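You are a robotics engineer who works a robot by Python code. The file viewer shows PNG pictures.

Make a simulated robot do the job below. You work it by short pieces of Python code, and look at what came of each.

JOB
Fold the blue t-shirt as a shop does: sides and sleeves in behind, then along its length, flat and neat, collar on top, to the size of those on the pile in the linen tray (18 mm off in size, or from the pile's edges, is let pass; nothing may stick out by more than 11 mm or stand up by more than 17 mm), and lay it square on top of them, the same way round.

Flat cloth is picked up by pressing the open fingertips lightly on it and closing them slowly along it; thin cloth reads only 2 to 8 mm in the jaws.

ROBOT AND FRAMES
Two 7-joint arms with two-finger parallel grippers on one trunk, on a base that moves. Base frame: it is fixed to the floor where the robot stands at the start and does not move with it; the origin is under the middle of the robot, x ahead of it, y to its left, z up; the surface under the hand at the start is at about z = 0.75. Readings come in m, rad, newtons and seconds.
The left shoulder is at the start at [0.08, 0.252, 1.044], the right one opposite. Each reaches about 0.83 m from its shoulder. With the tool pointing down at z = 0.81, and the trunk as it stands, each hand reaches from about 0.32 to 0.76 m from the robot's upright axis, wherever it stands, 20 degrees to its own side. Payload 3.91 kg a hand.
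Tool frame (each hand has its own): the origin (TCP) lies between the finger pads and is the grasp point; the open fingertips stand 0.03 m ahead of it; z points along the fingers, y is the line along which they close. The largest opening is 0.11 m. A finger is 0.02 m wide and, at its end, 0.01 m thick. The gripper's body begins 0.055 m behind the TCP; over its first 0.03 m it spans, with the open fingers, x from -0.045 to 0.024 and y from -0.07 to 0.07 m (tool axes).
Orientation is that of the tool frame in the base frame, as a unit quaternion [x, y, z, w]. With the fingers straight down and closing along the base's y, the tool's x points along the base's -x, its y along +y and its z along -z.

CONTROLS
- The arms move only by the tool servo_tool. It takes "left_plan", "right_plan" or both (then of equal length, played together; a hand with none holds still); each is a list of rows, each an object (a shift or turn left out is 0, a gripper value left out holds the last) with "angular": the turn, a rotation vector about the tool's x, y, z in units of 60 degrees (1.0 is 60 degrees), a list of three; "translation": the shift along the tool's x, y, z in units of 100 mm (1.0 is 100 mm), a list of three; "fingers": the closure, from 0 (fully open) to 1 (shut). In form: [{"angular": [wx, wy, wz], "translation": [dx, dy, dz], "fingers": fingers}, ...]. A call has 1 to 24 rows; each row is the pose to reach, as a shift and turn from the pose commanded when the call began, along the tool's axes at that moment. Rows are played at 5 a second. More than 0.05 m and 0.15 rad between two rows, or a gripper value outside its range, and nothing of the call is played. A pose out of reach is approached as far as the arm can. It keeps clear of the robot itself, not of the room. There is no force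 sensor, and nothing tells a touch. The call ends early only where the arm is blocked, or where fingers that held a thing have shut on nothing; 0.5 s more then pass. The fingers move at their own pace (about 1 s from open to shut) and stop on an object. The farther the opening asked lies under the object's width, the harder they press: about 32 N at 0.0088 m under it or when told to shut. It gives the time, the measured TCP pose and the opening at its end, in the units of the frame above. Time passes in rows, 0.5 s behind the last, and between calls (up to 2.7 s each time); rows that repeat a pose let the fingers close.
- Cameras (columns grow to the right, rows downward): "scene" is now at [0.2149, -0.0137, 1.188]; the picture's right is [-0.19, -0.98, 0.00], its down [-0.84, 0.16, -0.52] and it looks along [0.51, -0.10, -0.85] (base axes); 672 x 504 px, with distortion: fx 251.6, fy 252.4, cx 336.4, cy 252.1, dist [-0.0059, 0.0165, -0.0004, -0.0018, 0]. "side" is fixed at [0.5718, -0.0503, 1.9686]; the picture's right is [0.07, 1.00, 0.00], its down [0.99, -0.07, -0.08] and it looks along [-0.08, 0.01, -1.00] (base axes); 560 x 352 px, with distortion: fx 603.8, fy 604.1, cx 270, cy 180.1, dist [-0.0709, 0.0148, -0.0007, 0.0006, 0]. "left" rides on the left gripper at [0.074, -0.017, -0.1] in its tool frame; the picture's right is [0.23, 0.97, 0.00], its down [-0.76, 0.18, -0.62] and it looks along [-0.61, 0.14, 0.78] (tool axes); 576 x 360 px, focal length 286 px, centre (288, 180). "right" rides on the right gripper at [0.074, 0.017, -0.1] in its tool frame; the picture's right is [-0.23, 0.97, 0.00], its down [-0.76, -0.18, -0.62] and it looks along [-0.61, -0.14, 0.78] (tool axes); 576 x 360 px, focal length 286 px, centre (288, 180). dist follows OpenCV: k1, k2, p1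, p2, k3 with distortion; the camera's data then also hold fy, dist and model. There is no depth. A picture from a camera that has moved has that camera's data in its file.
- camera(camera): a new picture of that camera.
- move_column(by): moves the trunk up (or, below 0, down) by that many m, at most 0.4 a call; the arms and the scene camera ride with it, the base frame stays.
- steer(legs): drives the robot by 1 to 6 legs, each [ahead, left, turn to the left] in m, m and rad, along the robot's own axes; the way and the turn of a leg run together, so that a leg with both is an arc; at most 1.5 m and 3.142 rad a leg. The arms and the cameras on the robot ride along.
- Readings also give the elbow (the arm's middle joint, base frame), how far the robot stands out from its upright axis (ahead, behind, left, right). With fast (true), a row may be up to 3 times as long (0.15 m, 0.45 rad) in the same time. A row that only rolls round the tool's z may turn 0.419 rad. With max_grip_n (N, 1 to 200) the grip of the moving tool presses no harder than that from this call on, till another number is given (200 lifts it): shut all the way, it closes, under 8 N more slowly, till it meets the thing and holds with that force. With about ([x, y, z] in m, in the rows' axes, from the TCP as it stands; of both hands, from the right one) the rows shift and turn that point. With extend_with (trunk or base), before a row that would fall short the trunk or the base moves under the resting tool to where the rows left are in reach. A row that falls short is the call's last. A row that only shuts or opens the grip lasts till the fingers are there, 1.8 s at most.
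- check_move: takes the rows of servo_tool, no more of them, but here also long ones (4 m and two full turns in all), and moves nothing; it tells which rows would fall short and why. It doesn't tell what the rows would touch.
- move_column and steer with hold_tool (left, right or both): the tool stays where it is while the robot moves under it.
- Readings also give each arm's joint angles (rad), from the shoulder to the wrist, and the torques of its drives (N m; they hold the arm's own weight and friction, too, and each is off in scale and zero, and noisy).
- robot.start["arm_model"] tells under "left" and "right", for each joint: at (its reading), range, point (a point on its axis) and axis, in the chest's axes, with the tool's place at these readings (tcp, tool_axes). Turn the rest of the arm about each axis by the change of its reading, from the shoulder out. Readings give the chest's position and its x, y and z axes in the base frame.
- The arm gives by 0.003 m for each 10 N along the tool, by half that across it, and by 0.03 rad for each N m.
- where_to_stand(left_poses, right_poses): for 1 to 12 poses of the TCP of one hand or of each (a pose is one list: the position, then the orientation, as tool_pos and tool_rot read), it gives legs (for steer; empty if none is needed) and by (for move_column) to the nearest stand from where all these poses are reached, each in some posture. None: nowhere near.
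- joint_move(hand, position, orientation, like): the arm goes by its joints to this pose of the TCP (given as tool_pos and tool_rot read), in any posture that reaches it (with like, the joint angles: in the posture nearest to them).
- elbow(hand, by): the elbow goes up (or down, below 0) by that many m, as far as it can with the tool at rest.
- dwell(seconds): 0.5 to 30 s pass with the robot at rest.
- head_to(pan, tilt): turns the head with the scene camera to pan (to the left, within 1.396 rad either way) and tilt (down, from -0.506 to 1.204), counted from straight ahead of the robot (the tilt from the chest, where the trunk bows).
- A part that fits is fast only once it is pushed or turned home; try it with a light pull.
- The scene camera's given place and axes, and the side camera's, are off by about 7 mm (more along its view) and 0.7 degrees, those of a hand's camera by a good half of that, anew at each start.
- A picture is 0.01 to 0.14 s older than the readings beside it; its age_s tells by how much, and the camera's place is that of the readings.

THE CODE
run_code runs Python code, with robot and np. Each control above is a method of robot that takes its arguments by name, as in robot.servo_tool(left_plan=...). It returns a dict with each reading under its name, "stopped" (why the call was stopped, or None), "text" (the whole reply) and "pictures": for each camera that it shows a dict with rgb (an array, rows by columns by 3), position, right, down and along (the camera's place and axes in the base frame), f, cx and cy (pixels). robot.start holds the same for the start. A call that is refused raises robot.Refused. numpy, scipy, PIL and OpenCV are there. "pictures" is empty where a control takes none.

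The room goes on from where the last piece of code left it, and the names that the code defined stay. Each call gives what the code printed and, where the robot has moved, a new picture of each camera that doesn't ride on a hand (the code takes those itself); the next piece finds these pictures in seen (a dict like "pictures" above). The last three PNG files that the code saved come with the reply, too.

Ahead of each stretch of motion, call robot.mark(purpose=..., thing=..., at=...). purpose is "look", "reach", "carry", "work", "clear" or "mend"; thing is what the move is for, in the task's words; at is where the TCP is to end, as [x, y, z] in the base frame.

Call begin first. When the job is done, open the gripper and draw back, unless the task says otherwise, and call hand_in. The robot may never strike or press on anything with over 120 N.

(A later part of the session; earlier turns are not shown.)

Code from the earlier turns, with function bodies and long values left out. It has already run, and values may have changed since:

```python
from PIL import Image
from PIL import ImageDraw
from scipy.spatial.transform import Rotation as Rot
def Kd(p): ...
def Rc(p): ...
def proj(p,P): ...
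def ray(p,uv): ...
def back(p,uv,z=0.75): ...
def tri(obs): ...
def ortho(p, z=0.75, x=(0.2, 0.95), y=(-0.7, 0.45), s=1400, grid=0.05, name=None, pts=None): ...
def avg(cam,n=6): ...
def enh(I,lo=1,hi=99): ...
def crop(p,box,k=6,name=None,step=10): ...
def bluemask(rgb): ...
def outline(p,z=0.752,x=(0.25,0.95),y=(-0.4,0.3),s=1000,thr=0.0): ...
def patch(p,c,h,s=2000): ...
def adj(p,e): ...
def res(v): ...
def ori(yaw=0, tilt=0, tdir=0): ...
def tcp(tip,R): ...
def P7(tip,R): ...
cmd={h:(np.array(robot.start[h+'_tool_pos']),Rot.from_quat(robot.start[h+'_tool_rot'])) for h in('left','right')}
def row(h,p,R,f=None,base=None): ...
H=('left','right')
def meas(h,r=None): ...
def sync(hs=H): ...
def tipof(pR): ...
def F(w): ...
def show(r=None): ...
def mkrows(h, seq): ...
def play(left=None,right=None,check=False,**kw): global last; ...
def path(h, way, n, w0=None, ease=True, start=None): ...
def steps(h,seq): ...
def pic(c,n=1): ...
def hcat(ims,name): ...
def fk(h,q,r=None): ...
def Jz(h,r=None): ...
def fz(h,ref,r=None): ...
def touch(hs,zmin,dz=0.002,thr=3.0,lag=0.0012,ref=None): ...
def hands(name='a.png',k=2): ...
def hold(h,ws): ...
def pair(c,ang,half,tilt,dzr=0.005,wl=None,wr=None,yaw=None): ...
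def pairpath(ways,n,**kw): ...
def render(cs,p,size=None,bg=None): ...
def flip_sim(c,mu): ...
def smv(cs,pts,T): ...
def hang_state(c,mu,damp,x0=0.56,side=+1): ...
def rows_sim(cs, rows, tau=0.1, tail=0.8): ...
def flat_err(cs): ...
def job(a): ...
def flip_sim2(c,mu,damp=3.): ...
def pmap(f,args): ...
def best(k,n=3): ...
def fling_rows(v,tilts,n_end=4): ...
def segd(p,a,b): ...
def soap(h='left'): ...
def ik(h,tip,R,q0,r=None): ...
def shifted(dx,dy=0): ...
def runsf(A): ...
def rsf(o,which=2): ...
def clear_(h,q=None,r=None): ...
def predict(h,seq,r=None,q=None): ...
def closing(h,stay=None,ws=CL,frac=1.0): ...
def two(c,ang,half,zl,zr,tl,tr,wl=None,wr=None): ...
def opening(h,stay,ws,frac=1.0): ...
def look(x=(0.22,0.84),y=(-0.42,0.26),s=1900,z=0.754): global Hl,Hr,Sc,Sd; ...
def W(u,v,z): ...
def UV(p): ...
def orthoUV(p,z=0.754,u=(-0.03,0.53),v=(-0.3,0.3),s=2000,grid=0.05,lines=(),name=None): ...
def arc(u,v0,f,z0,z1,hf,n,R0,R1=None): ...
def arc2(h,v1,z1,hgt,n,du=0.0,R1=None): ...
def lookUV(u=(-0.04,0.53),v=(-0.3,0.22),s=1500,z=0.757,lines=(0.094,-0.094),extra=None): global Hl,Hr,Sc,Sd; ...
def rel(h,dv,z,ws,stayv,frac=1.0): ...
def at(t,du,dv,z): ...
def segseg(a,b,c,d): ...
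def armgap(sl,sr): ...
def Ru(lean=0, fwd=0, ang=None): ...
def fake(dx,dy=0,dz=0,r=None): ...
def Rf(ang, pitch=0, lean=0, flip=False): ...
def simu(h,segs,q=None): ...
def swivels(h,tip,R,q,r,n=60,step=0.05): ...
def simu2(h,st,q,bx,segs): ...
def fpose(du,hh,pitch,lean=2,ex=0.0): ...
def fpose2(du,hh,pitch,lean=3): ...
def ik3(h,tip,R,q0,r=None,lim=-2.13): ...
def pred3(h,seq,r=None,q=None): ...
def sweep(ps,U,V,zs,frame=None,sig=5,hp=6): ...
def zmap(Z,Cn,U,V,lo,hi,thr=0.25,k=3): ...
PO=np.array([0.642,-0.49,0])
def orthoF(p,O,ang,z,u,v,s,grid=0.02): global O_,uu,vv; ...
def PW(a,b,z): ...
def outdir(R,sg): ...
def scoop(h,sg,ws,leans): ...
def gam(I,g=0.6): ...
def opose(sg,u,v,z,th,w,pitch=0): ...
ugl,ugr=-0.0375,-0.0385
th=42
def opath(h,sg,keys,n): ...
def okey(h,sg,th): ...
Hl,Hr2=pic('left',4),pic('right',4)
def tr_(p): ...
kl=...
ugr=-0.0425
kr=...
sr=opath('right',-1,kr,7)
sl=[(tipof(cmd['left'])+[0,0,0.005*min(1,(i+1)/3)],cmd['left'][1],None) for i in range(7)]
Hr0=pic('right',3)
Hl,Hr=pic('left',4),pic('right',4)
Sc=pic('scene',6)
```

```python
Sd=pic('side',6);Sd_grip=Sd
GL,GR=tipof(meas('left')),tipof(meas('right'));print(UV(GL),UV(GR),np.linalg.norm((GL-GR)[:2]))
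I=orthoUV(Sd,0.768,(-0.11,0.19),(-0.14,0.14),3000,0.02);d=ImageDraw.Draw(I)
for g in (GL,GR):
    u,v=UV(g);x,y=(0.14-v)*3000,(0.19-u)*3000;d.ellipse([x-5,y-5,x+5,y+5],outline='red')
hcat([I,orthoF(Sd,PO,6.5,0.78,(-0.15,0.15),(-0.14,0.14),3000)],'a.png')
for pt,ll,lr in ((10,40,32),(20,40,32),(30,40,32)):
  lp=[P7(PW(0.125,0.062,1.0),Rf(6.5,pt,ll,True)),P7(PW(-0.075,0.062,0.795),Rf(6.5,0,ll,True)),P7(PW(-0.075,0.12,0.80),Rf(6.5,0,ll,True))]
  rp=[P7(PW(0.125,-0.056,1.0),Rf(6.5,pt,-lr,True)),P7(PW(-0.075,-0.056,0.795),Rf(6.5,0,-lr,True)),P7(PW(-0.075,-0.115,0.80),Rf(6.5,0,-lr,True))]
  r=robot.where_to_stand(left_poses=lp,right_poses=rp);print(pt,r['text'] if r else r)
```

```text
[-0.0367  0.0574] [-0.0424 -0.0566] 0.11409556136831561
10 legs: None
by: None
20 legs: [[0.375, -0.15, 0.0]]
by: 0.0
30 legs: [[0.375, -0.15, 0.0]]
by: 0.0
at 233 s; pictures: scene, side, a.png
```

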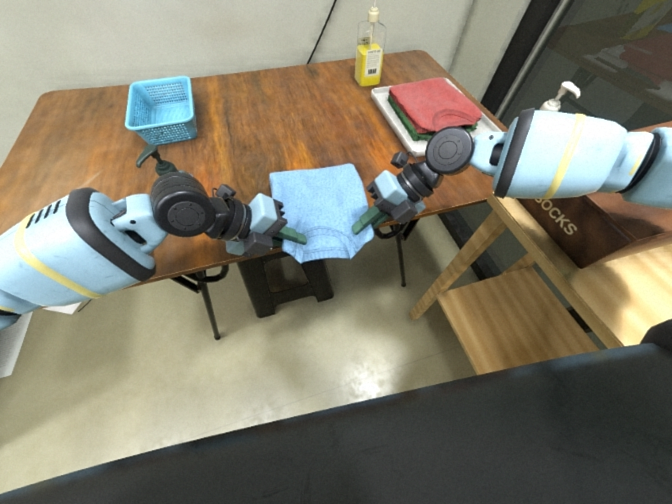

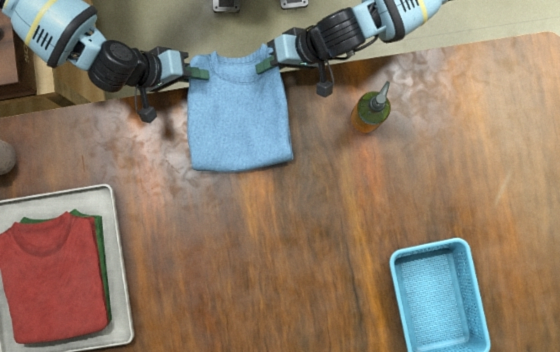

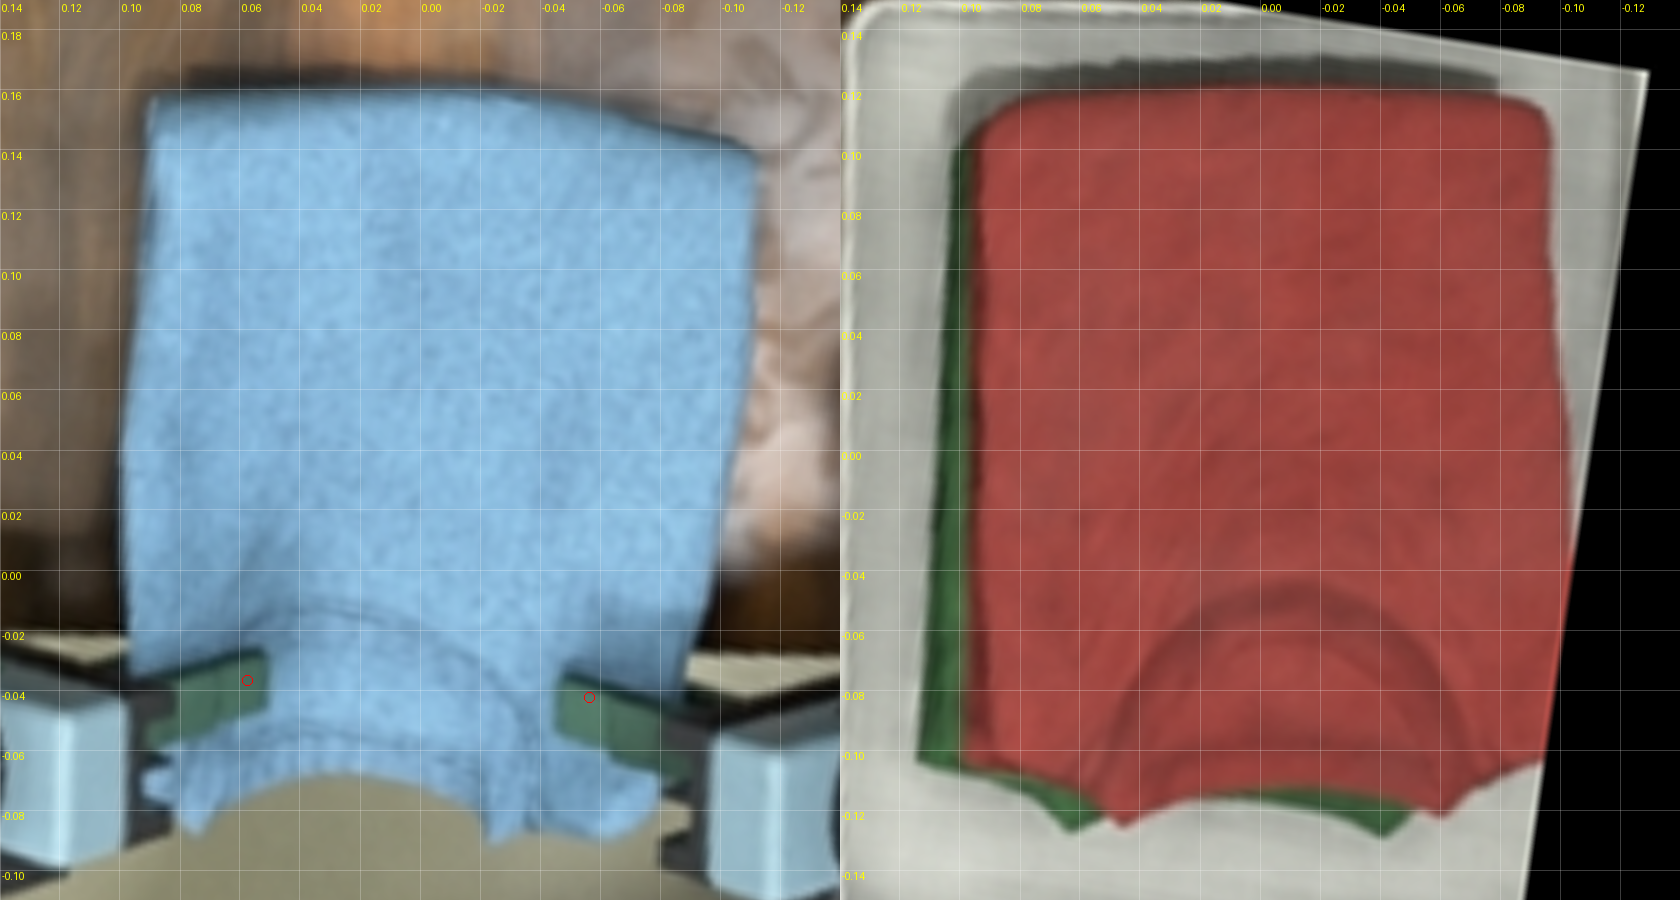

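```python
GM=(tipof(cmd['left'])+tipof(cmd['right']))/2;GM[2]=0
def gpose(c,ang,z,pitch,ll=42,lr=42,half=0.0565,hang=0.0,dzr=0.004):
    # c: pinch midpoint, ang: axis of the packet
    a=np.radians(ang);u=np.array([np.cos(a),np.sin(a),0]);v=np.array([-np.sin(a),np.cos(a),0]);c=np.array([c[0],c[1],z])
    s=0.0016*((1-hang)*u-hang*np.array([0,0,1.]))
    return (c+v*half-s,Rf(ang+3,pitch,ll,True),None),(c-v*half+s+[0,0,dzr],Rf(ang+3,pitch,-lr,True),None)
AK=2.8;uK=np.array([np.cos(np.radians(AK)),np.sin(np.radians(AK)),0])
print(np.round(gpose(GM,AK,0.757,0)[0][0]-tipof(cmd['left']),4),np.round(gpose(GM,AK,0.757,0)[1][0]-tipof(cmd['right']),4))
ways=[gpose(GM+uK*0.002,AK,0.78,0,42,41,hang=0.1),gpose(GM+uK*0.025,AK,0.825,0,41,37,hang=0.4),gpose(GM+uK*0.05,AK,0.87,0,40,34,hang=0.7)]
sl,sr=pairpath(ways,8)
for h,s in (('left',sl),('right',sr)): print(h,steps(h,s),pred3(h,s))
robot.mark(purpose='carry',thing='folded blue t-shirt',at=tcp(*gpose(PW(-0.076,0,0),6.5,0.795,0,40,34)[0][:2]).tolist())
play(sl,sr);show()
Hl,Hr=hands('c.png');Sc=pic('scene',6);Image.fromarray(gam(Sc['rgb'][100:270,220:420],0.9)).resize((1400,1190),Image.BICUBIC).save('b.png')
```

```text
[ 0.0006 -0.0015 -0.0002] [-0.0006  0.0015  0.0003]
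left (np.float64(0.021), 0.007) ([0.12, 0.119, 0.118, 0.116, 0.118, 0.122, 0.127, 0.131], array([0.116, 0.337, 0.977]), array([ 1.89,  0.52, -1.23,  1.66,  1.63, -1.15, -1.98]), np.float64(0.0))
right (np.float64(0.021), 0.027) ([0.118, 0.128, 0.141, 0.154, 0.167, 0.177, 0.185, 0.19], array([ 0.089, -0.5  ,  1.072]), array([ 2.26,  0.71, -1.71,  1.56,  2.13, -1.13, -2.52]), np.float64(0.0002))
t 235.3 stopped None base [-0.259, -0.0555, -0.003]
left tip [ 0.2986 -0.0565  0.8703] err mm [ 1.7 -0.2 -0.9] rot [-0.003 -0.    -0.008] w 0.0074 elb [0.117, 0.336, 0.9771] q [1.89, 0.51, -1.23, 1.65, 1.63, -1.15, -2.0] tq [24.63, 0.21, 4.73, -0.33, 0.06, 0.16, -0.08]
right tip [ 0.3036 -0.1686  0.873 ] err mm [0.1 0.3 0. ] rot [ 0.004 -0.002  0.003] w 0.0074 elb [0.0892, -0.5, 1.0729] q [2.26, 0.71, -1.72, 1.56, 2.14, -1.12, -2.53] tq [19.82, -0.31, 7.84, -2.69, 0.2, -0.09, 0.22]
at 235 s; pictures: scene, side, c.png, b.png
```

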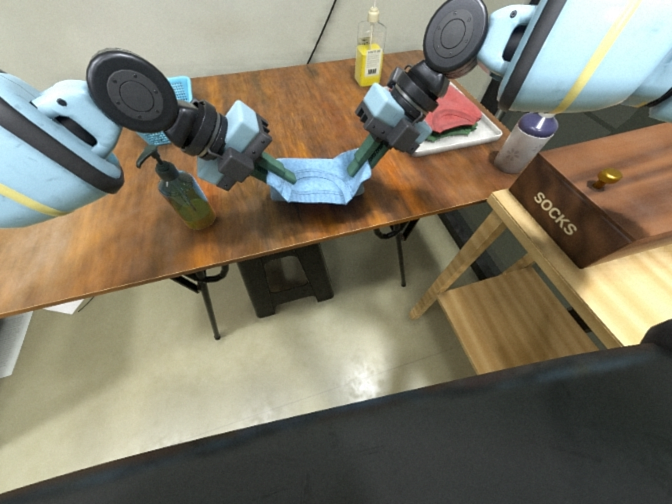

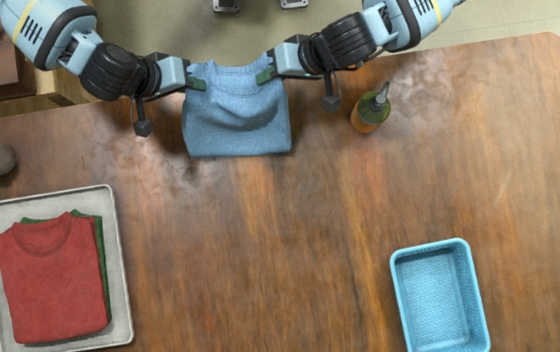

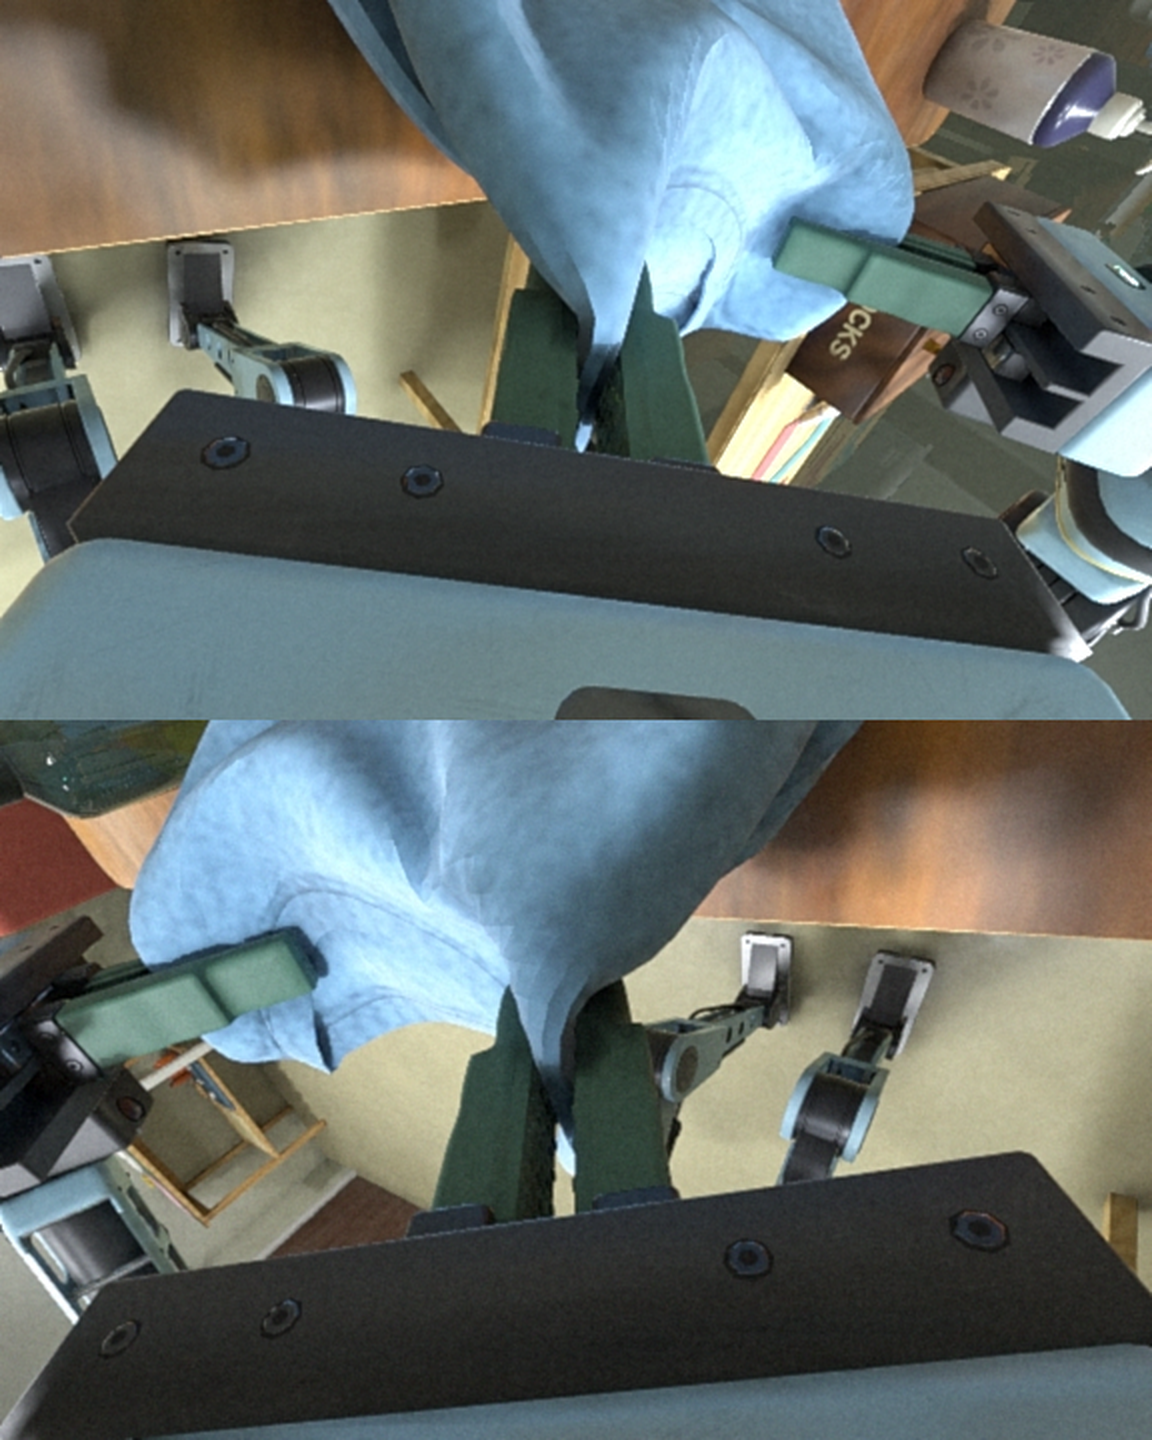

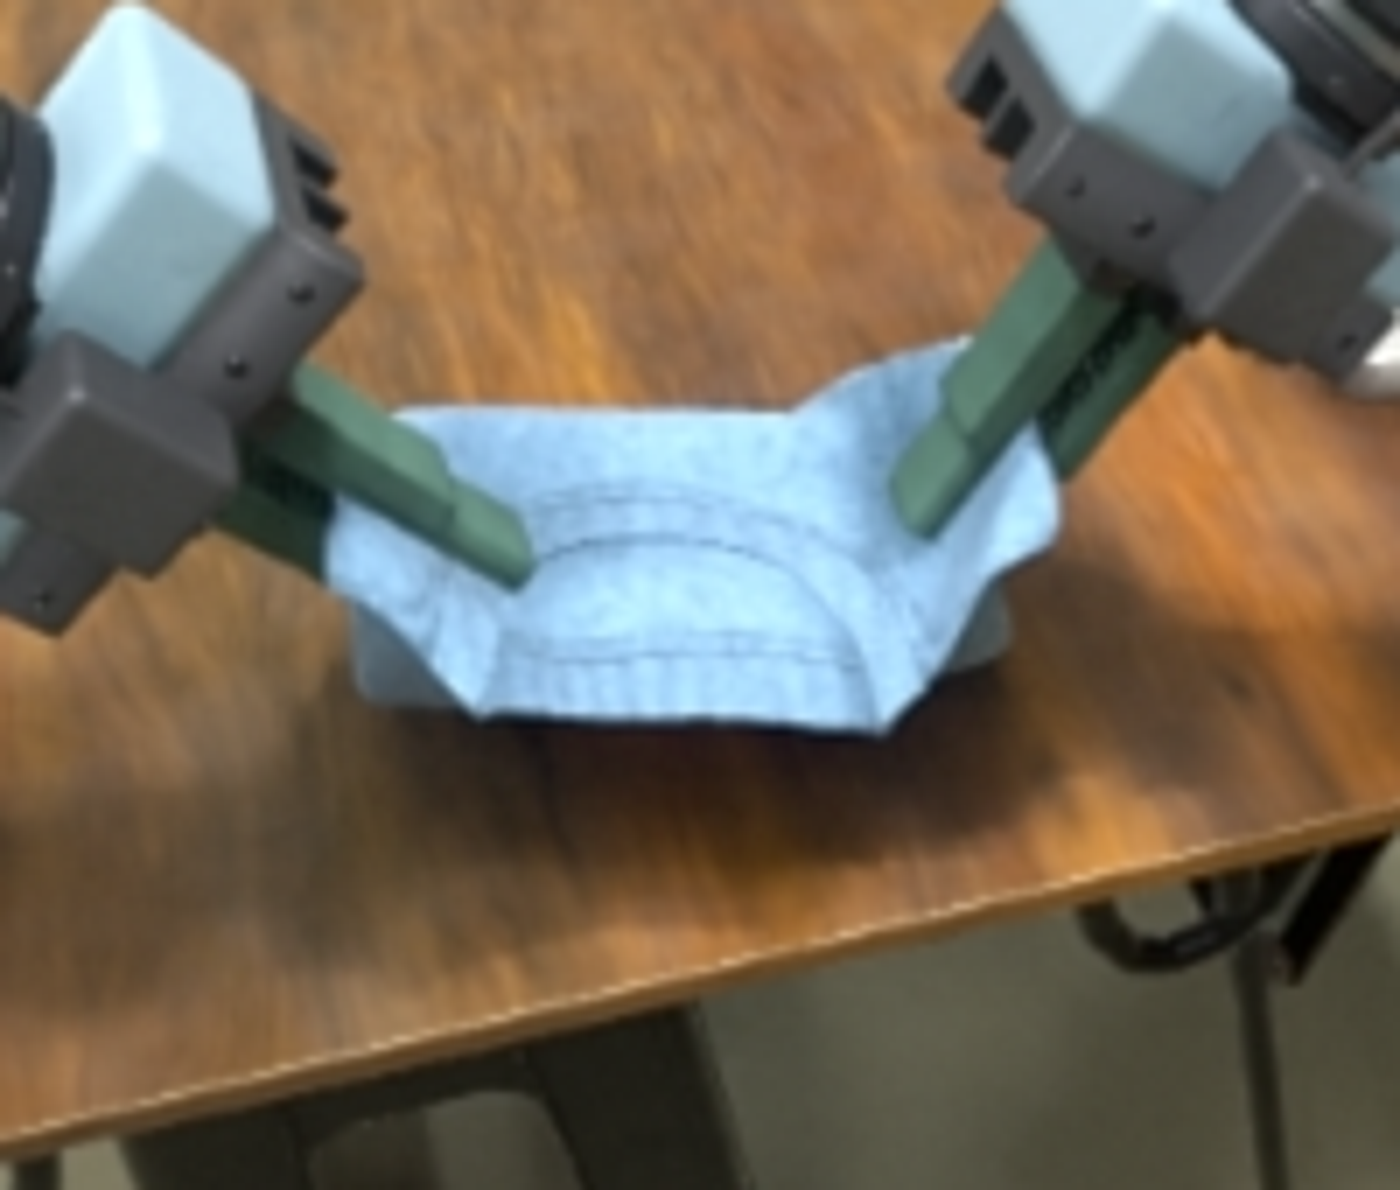

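```python
last=robot.move_column(by=0.17);print(last['stopped']);show();sync()
print(last['chest position'],last['chest axes'],last['stands out'],last['trunk travel left (down, up)'])
Hl,Hr=hands('c.png');Sc=pic('scene',4);Sd=pic('side',4)
for pt,ll,lr in ((0,40,34),(10,40,34),(20,40,34)):
  A=gpose(PW(0.09,0,0),6.5,0.985,pt,ll,lr,hang=1);B=gpose(PW(-0.076,0,0),6.5,0.795,0,ll,lr);C=gpose(PW(-0.076,0,0),6.5,0.80,0,ll,lr,half=0.115)
  r=robot.where_to_stand(left_poses=[P7(*x[0][:2]) for x in (A,B,C)],right_poses=[P7(*x[1][:2]) for x in (A,B,C)]);print(pt,r['text'] if r else r)
```

```text
None
t 238.1 stopped None base [-0.2589, -0.0555, -0.003]
left tip [ 0.2987 -0.0573  1.0371] err mm [  1.8  -1.  165.9] rot [-0.003  0.001 -0.006] w 0.0074 elb [0.0732, 0.2829, 1.1031] q [1.4, 0.33, -0.91, 1.42, 1.44, -1.38, -2.16] tq [25.48, -0.2, 3.64, 1.57, 0.09, 0.16, -0.09]
right tip [ 0.3034 -0.1686  1.0393] err mm [  0.    0.4 166.3] rot [0.002 0.001 0.006] w 0.0074 elb [0.0629, -0.4421, 1.1318] q [1.48, 0.49, -0.92, 1.31, 1.62, -1.59, -2.53] tq [21.22, 1.03, 5.92, 1.11, 0.18, -0.05, 0.12]
[-0.2463, -0.054, 1.2291] [[0.9625, -0.0025, -0.2711], [0.0026, 1.0, 0.0], [0.2711, -0.0007, 0.9625]] [0.67, 0.28, 0.42, 0.47] [-0.477, 0.037]
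0 legs: None
by: None
10 legs: [[0.375, -0.15, 0.0]]
by: -0.2
20 legs: [[0.375, -0.15, 0.0]]
by: -0.2
at 239 s; pictures: scene, side, c.png
```

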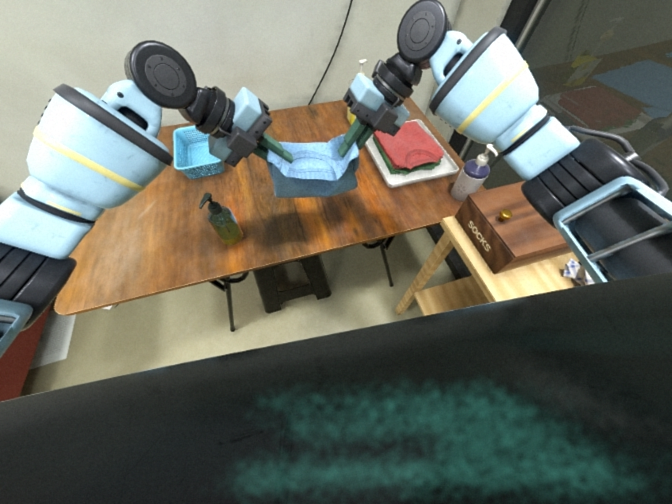

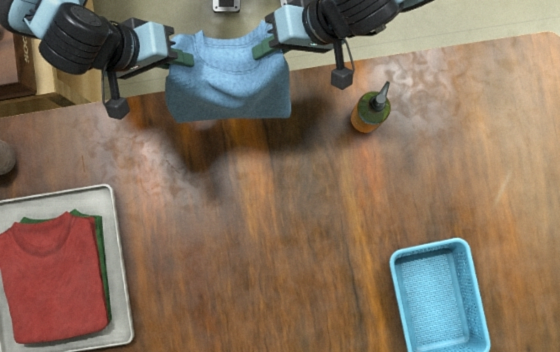

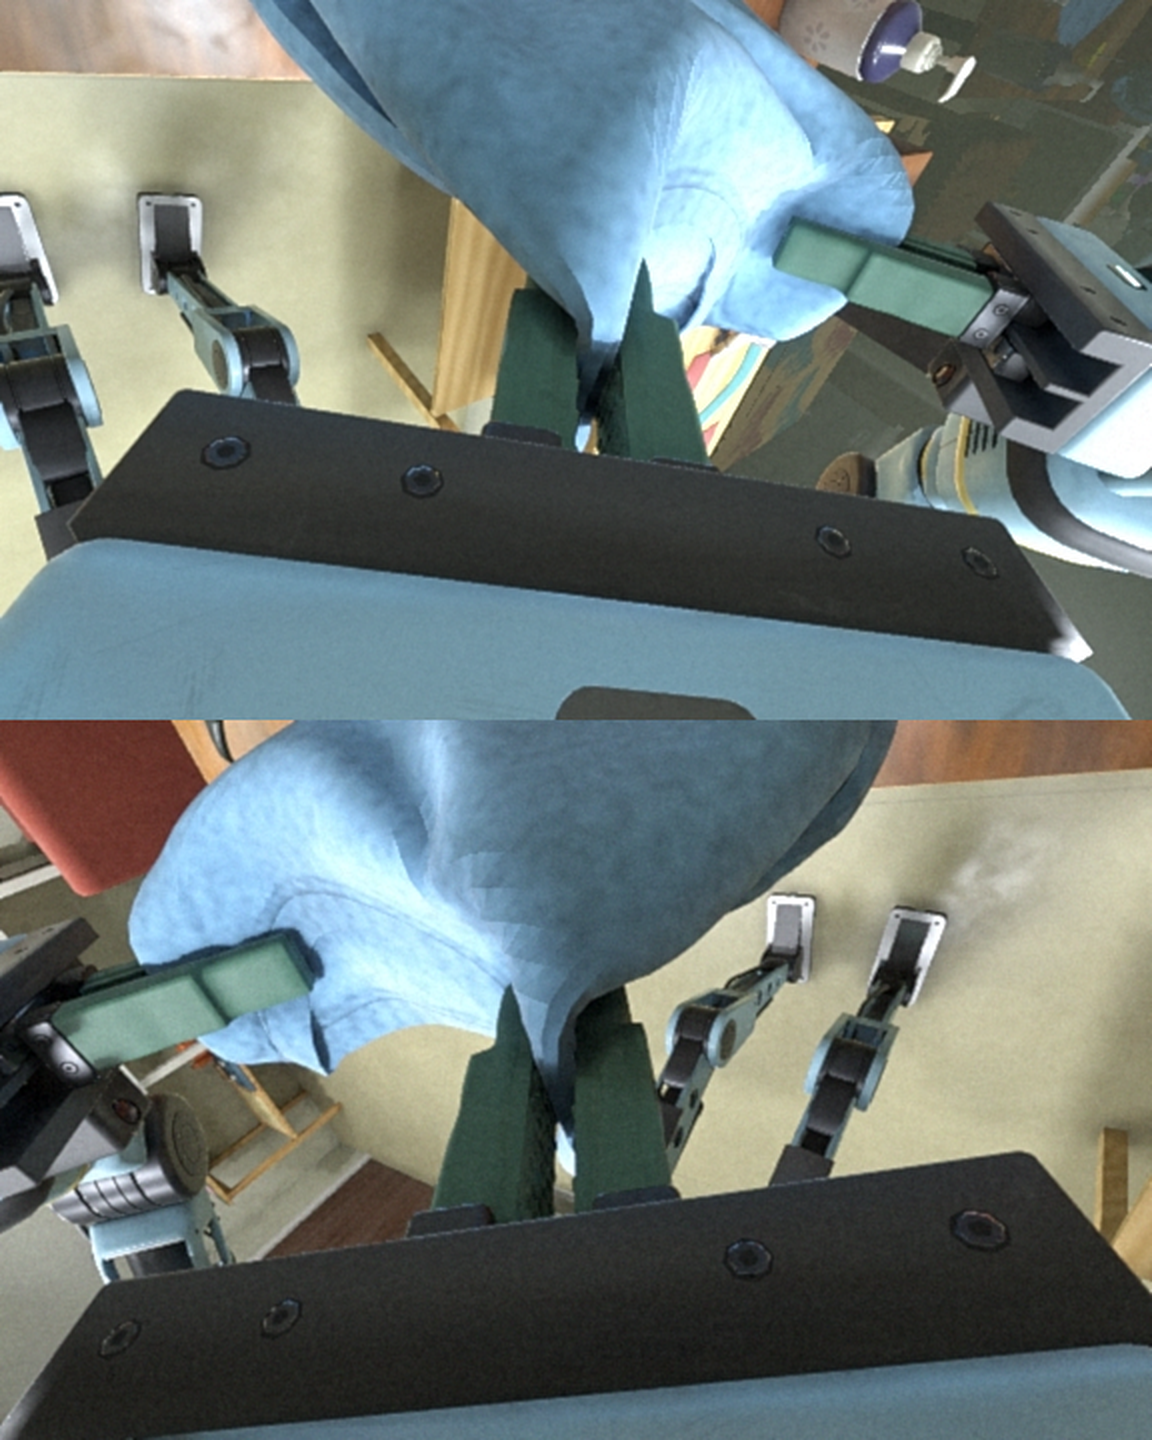

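```python
hcat([Image.fromarray(gam(Sc['rgb'][120:220,250:380],0.7)).resize((910,700),Image.BICUBIC),Image.fromarray(gam(Sd['rgb'][20:130,150:310],0.8)).resize((960,660),Image.BICUBIC)],'a.png')
GL,GR=tipof(meas('left')),tipof(meas('right'));print(GL,GR)
for nm,a,b in (('bottom L',(276,196),(290,117)),('bottom R',(357,186),(176,121))):
    X,e=tri([(Sc,np.array(a,float)),(Sd,np.array(b,float))]);print(nm,np.round(X,3),e)
for pt,ll,lr,a0 in ((30,40,34,0.07),(20,45,34,0.07),(20,40,34,0.05)):
  A=gpose(PW(a0,0,0),6.5,0.985,pt,ll,lr,hang=1);B=gpose(PW(-0.076,0,0),6.5,0.795,5,ll,lr)
  r=robot.where_to_stand(left_poses=[P7(*x[0][:2]) for x in (A,B)],right_poses=[P7(*x[1][:2]) for x in (A,B)]);print(pt,r['text'] if r else r)
def trial(dx,dy,dz=0,pt=15,a0=0.09,ll=40,lr=34):
    r=fake(dx,dy,dz)
    for i,h in enumerate(H):
        st=(tipof(cmd[h])+[dx,dy,dz],cmd[h][1])
        s=path(h,[gpose(PW(a0,0,0),6.5,1.0,pt,ll,lr,hang=1)[i]],6,start=st);o=pred3(h,s,r);d=np.linalg.norm(np.diff(fk(h,o[2],r)[2][[1,5]],axis=0))
        s2=path(h,[gpose(PW(-0.076,0,0),6.5,0.795,0,ll,lr)[i],gpose(PW(-0.076,0,0),6.5,0.80,0,ll,lr,half=0.115)[i]],10,start=s[-1][:2]);o2=pred3(h,s2,r,o[2])
        print(h,'start',min(o[0]),o[1:],round(d,3),'end',min(o2[0]),o2[1:])
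trial(0.365,-0.15)
```

```text
[ 0.29872699 -0.05726519  1.0370759 ] [ 0.30338794 -0.16857229  1.03926253]
bottom L [ 0.37  -0.004  0.878] [array([ 0.5, -0.1]), array([ 0.8, -0.1])]
bottom R [ 0.364 -0.219  0.88 ] [array([-1.5,  0.2]), array([-2.2, -0.2])]
30 legs: [[0.375, -0.15, 0.0]]
by: -0.2
20 legs: [[0.375, -0.15, 0.0]]
by: -0.2
20 legs: [[0.375, -0.15, 0.0]]
by: -0.2
left start 0.203 (array([ 0.44 , -0.074,  1.147]), array([ 1.55, -0.29, -1.07,  0.67,  1.13, -0.97, -2.26]), np.float64(0.0001)) 0.624 end 0.15 (array([0.38 , 0.024, 0.994]), array([ 1.06,  0.02, -1.26,  1.27,  0.96, -0.89, -1.92]), np.float64(0.0002))
right start 0.202 (array([ 0.406, -0.637,  1.142]), array([ 1.47,  0.63, -0.76,  0.8 ,  1.57, -1.6 , -3.  ]), np.float64(0.2655)) 0.613 end 0.106 (array([ 0.303, -0.689,  1.05 ]), array([ 0.94,  0.82, -0.62,  1.  ,  1.57, -1.57, -3.  ]), np.float64(0.3468))
at 239 s; pictures: scene, side, a.png
```

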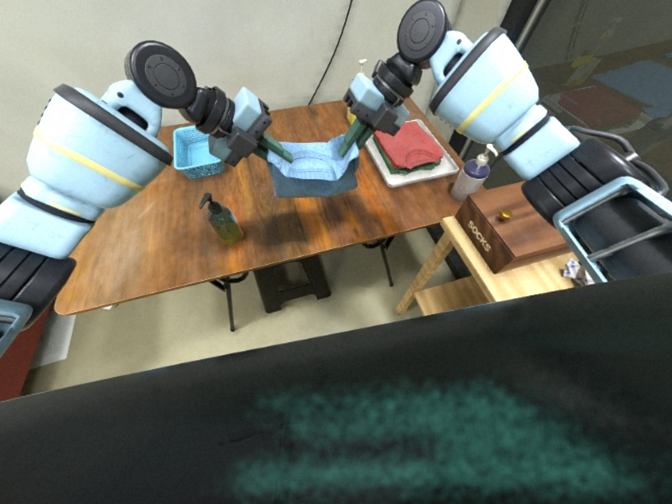

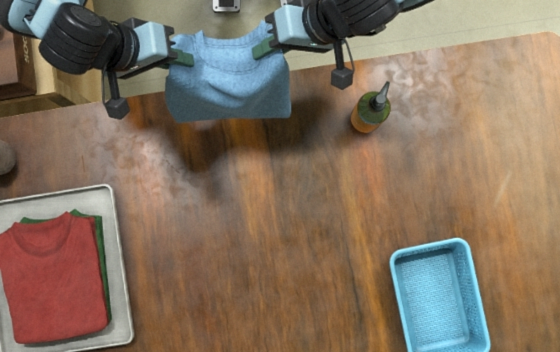

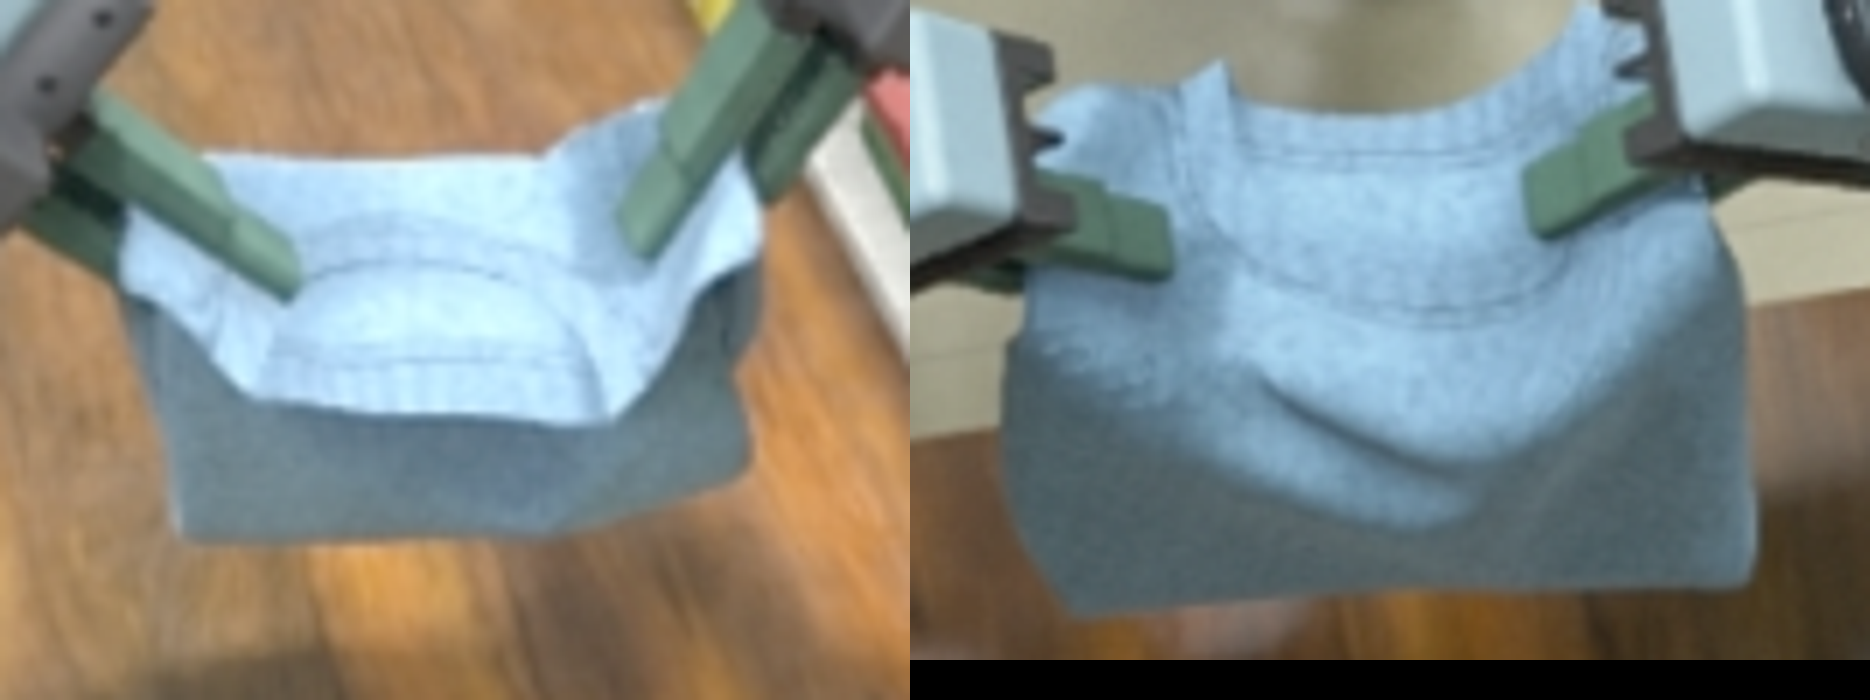

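```python
def fake2(bx,by,hd,dz=0):
    r=dict(last);k=-dz/0.178;off=0.0126+k*0.0497;pit=np.radians(15.73+k*17.8)
    Rz=Rot.from_euler('z',hd,degrees=True);Rc=Rz*Rot.from_euler('y',pit)
    r['chest position']=(np.array([bx,by,1.2291+dz])+Rz.apply([off,0.0015,0])).tolist();r['chest axes']=Rc.as_matrix().T.tolist();return r
def best(h,t,R,r):
    o=swivels(h,t,R,last[h+'_joint angles'],r,n=24,step=0.1)
    o=[(x[2],float(clear_(h,x[1],r)),np.round(x[0],2).tolist(),np.round(x[1],2).tolist()) for x in o if x[0][2]>0.9]
    ok=[x for x in o if x[1]>0.12]
    return (max(ok)[0].__round__(2),)+max(ok)[1:] if ok else None
for bx,by,hd,dz in ((0.11,-0.206,0,0),(0.11,-0.206,0,-0.1),(0.11,-0.24,0,-0.1),(0.11,-0.206,-10,-0.1)):
    r=fake2(bx,by,hd,dz);print(bx,by,hd,dz)
    for lr in (34,20):
        A=gpose(PW(0.062,0,0),6.5,0.96,0,40,lr,hang=1);B=gpose(PW(-0.076,0,0),6.5,0.795,0,40,lr);C=gpose(PW(-0.076,0,0),6.5,0.81,0,40,lr,half=0.115)
        for nm,X in (('A',A),('B',B),('C',C)): print('  R',lr,nm,best('right',*X[1][:2],r))
    for nm,X in (('A',A),('B',B)): print('  L',nm,best('left',*X[0][:2],r))
```

```text
0.11 -0.206 0 0
  R 34 A (-0.3, 0.217, [0.42, -0.62, 1.14], [1.5, 0.56, -0.85, 0.62, 1.56, -1.75, -3.3])
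  R 34 B (-0.26, 0.131, [0.3, -0.71, 1.07], [0.99, 0.92, -0.94, 1.22, 1.76, -1.35, -3.26])
  R 34 C (-0.39, 0.133, [0.3, -0.7, 1.05], [0.92, 0.86, -0.62, 1.06, 1.59, -1.57, -3.39])
  R 20 A (-0.11, 0.234, [0.41, -0.64, 1.16], [1.57, 0.66, -1.14, 0.89, 1.59, -1.62, -3.11])
  R 20 B (-0.01, 0.145, [0.3, -0.72, 1.09], [1.09, 0.98, -1.12, 1.42, 1.56, -1.26, -3.01])
  R 20 C (-0.17, 0.163, [0.3, -0.72, 1.1], [1.07, 1.0, -1.01, 1.3, 1.59, -1.35, -3.17])
  L A (0.08, 0.195, [0.44, -0.09, 1.17], [1.68, -0.32, -1.6, 0.49, 1.95, -0.89, -2.36])
  L B (0.25, 0.227, [0.41, -0.03, 1.04], [1.26, -0.15, -1.57, 1.02, 1.2, -0.67, -1.84])
0.11 -0.206 0 -0.1
  R 34 A (-0.04, 0.135, [0.44, -0.65, 1.06], [1.69, 0.66, -0.68, 0.94, 1.56, -1.94, -3.04])
  R 34 B (-0.05, 0.121, [0.3, -0.75, 1.01], [1.21, 1.12, -0.89, 1.55, 1.84, -1.42, -3.05])
  R 34 C (-0.16, 0.126, [0.29, -0.74, 0.99], [1.08, 1.06, -0.57, 1.4, 1.75, -1.64, -3.16])
  R 20 A (0.06, 0.16, [0.43, -0.66, 1.08], [1.81, 0.73, -0.98, 1.1, 1.57, -1.84, -2.94])
  R 20 B (0.15, 0.122, [0.3, -0.75, 1.03], [1.31, 1.14, -0.99, 1.7, 1.62, -1.42, -2.85])
  R 20 C (-0.0, 0.129, [0.29, -0.75, 1.01], [1.14, 1.11, -0.66, 1.58, 1.57, -1.6, -3.0])
  L A (0.23, 0.195, [0.49, -0.04, 1.13], [2.05, -0.17, -1.6, 0.86, 1.91, -0.93, -2.04])
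  L B (0.34, 0.177, [0.47, -0.0, 0.99], [1.6, -0.06, -1.56, 1.38, 1.12, -0.84, -1.51])
0.11 -0.24 0 -0.1
  R 34 A (0.05, 0.132, [0.44, -0.67, 1.05], [1.67, 0.64, -0.68, 1.02, 1.57, -1.91, -2.95])
  R 34 B (0.05, 0.13, [0.3, -0.77, 1.0], [1.17, 1.07, -0.83, 1.62, 1.78, -1.42, -2.95])
  R 34 C (-0.06, 0.125, [0.3, -0.75, 0.96], [0.98, 0.94, -0.37, 1.49, 1.61, -1.72, -3.06])
  R 20 A (0.14, 0.159, [0.44, -0.69, 1.08], [1.81, 0.7, -0.98, 1.15, 1.58, -1.82, -2.86])
  R 20 B (0.25, 0.127, [0.31, -0.77, 1.01], [1.28, 1.07, -0.94, 1.76, 1.56, -1.45, -2.75])
  R 20 C (0.09, 0.147, [0.3, -0.78, 1.01], [1.19, 1.1, -0.75, 1.65, 1.57, -1.56, -2.91])
  L A (0.35, 0.195, [0.5, -0.03, 1.13], [2.05, -0.05, -1.59, 1.02, 1.88, -0.92, -2.0])
  L B (0.45, 0.188, [0.48, -0.0, 1.0], [1.64, 0.04, -1.6, 1.5, 1.13, -0.81, -1.48])
0.11 -0.206 -10 -0.1
  R 34 A (-0.29, 0.181, [0.43, -0.6, 1.11], [1.92, 0.3, -0.87, 0.43, 1.51, -1.89, -3.29])
  R 34 B (-0.12, 0.125, [0.3, -0.74, 1.03], [1.62, 0.88, -1.36, 1.36, 1.95, -1.37, -3.12])
  R 34 C (-0.22, 0.124, [0.29, -0.73, 1.01], [1.46, 0.84, -0.99, 1.2, 1.77, -1.62, -3.22])
  R 20 A (-0.11, 0.184, [0.42, -0.62, 1.11], [1.96, 0.4, -1.15, 0.74, 1.59, -1.79, -3.11])
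  R 20 B (0.1, 0.125, [0.3, -0.74, 1.04], [1.66, 0.88, -1.39, 1.52, 1.69, -1.38, -2.9])
  R 20 C (-0.05, 0.123, [0.29, -0.73, 1.01], [1.47, 0.87, -1.0, 1.39, 1.55, -1.61, -3.05])
  L A (0.54, 0.195, [0.54, -0.01, 1.13], [2.05, 0.14, -1.58, 1.2, 1.74, -0.89, -1.8])
  L B (0.56, 0.186, [0.52, 0.0, 0.99], [1.62, 0.16, -1.56, 1.58, 1.0, -0.84, -1.3])
at 239 s; pictures: none, as the robot has not moved
```

```python
def rolled(p,deg): return (p[0],p[1]*Rot.from_rotvec([0,0,np.radians(deg)]),p[2])
def gp(a,b,z,pitch=0,ll=38,lr=24,roll=18,rl=0,half=0.0565,hang=0.0,ang=6.5):
    l,r=gpose(PW(a,b,0),ang,z,pitch,ll,lr,half,hang);return rolled(l,-rl),rolled(r,roll)
for pt in (0,15):
  X=[gp(0.062,0,0.96,pt,hang=1),gp(-0.076,0,0.795),gp(-0.076,0,0.81,half=0.115)]
  r=robot.where_to_stand(left_poses=[P7(*x[0][:2]) for x in X],right_poses=[P7(*x[1][:2]) for x in X]);print(pt,r['text'])
  r=robot.where_to_stand(left_poses=[P7(*x[0][:2]) for x in X]);print(pt,'left only',r['text'])
X=[gp(0.062,0,0.96,0,hang=1),gp(-0.076,0,0.795),gp(-0.076,0,0.81,half=0.115)]
for bx,by,hd,dz in ((0.105,-0.21,0,-0.08),):
    r=fake2(bx,by,hd,dz)
    for x in X: print('  R',best('right',*x[1][:2],r));print('  L',best('left',*x[0][:2],r))
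```

```text
0 legs: [[0.375, -0.15, 0.0]]
by: -0.2
0 left only legs: [[0.375, -0.15, 0.0], [0.0, 0.0, -0.524]]
by: 0.0
15 legs: [[0.375, -0.15, 0.0]]
by: -0.2
15 left only legs: [[0.375, -0.15, 0.0], [0.0, 0.0, -0.262]]
by: -0.1
  R (0.29, 0.19, [0.42, -0.66, 1.12], [1.85, 0.74, -1.2, 1.0, 1.76, -1.71, -2.71])
  L (0.19, 0.196, [0.48, -0.06, 1.14], [1.97, -0.21, -1.56, 0.76, 1.87, -0.98, -2.1])
  R (0.38, 0.125, [0.3, -0.74, 1.04], [1.25, 1.09, -0.99, 1.6, 1.66, -1.39, -2.62])
  L (0.32, 0.193, [0.46, -0.01, 1.01], [1.56, -0.08, -1.58, 1.31, 1.16, -0.83, -1.57])
  R (0.24, 0.125, [0.29, -0.74, 1.01], [1.06, 1.03, -0.6, 1.47, 1.55, -1.62, -2.76])
  L (0.51, 0.157, [0.46, 0.05, 1.0], [1.56, 0.11, -1.54, 1.55, 1.12, -0.88, -1.52])
at 239 s; pictures: scene, side
```

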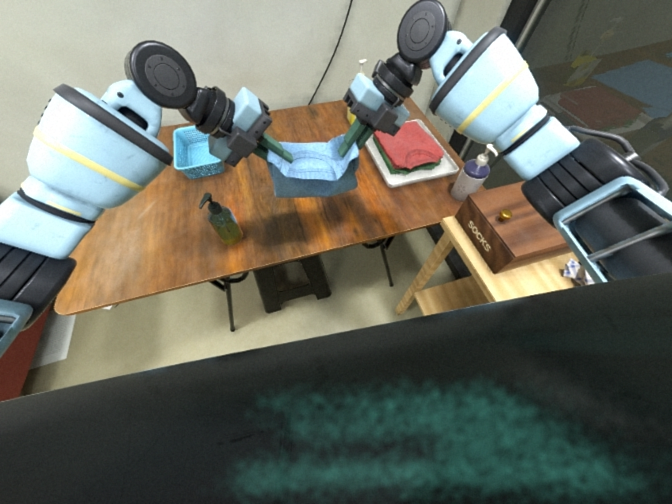

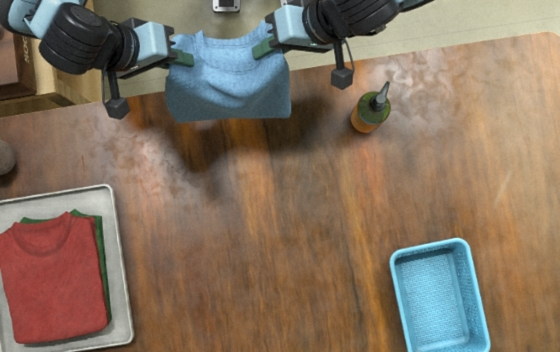

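```python
last=robot.steer(legs=[[0.365,-0.151,0]]);print(last['stopped']);sync();show()
print(clear_('left'),clear_('right'),last['stands out'])
Hl,Hr=hands('c.png');Sc=pic('scene',4);Sd=pic('side',4)
```

```text
None
t 241.7 stopped None base [0.0989, -0.2014, -0.001]
left tip [ 0.6592 -0.2049  1.0388] err mm [0. 0. 0.] rot [0. 0. 0.] w 0.0074 elb [0.4331, 0.1358, 1.1039] q [1.41, 0.33, -0.91, 1.42, 1.44, -1.38, -2.16] tq [25.96, 0.57, 4.11, 1.26, 0.25, 0.13, -0.16]
right tip [ 0.6638 -0.3167  1.0415] err mm [0. 0. 0.] rot [0. 0. 0.] w 0.0074 elb [0.4241, -0.59, 1.132] q [1.48, 0.49, -0.92, 1.31, 1.62, -1.59, -2.52] tq [21.58, 2.1, 6.38, 0.98, 0.28, -0.23, 0.13]
0.195 0.205 [0.67, 0.28, 0.42, 0.47]
at 242 s; pictures: scene, side, c.png
```

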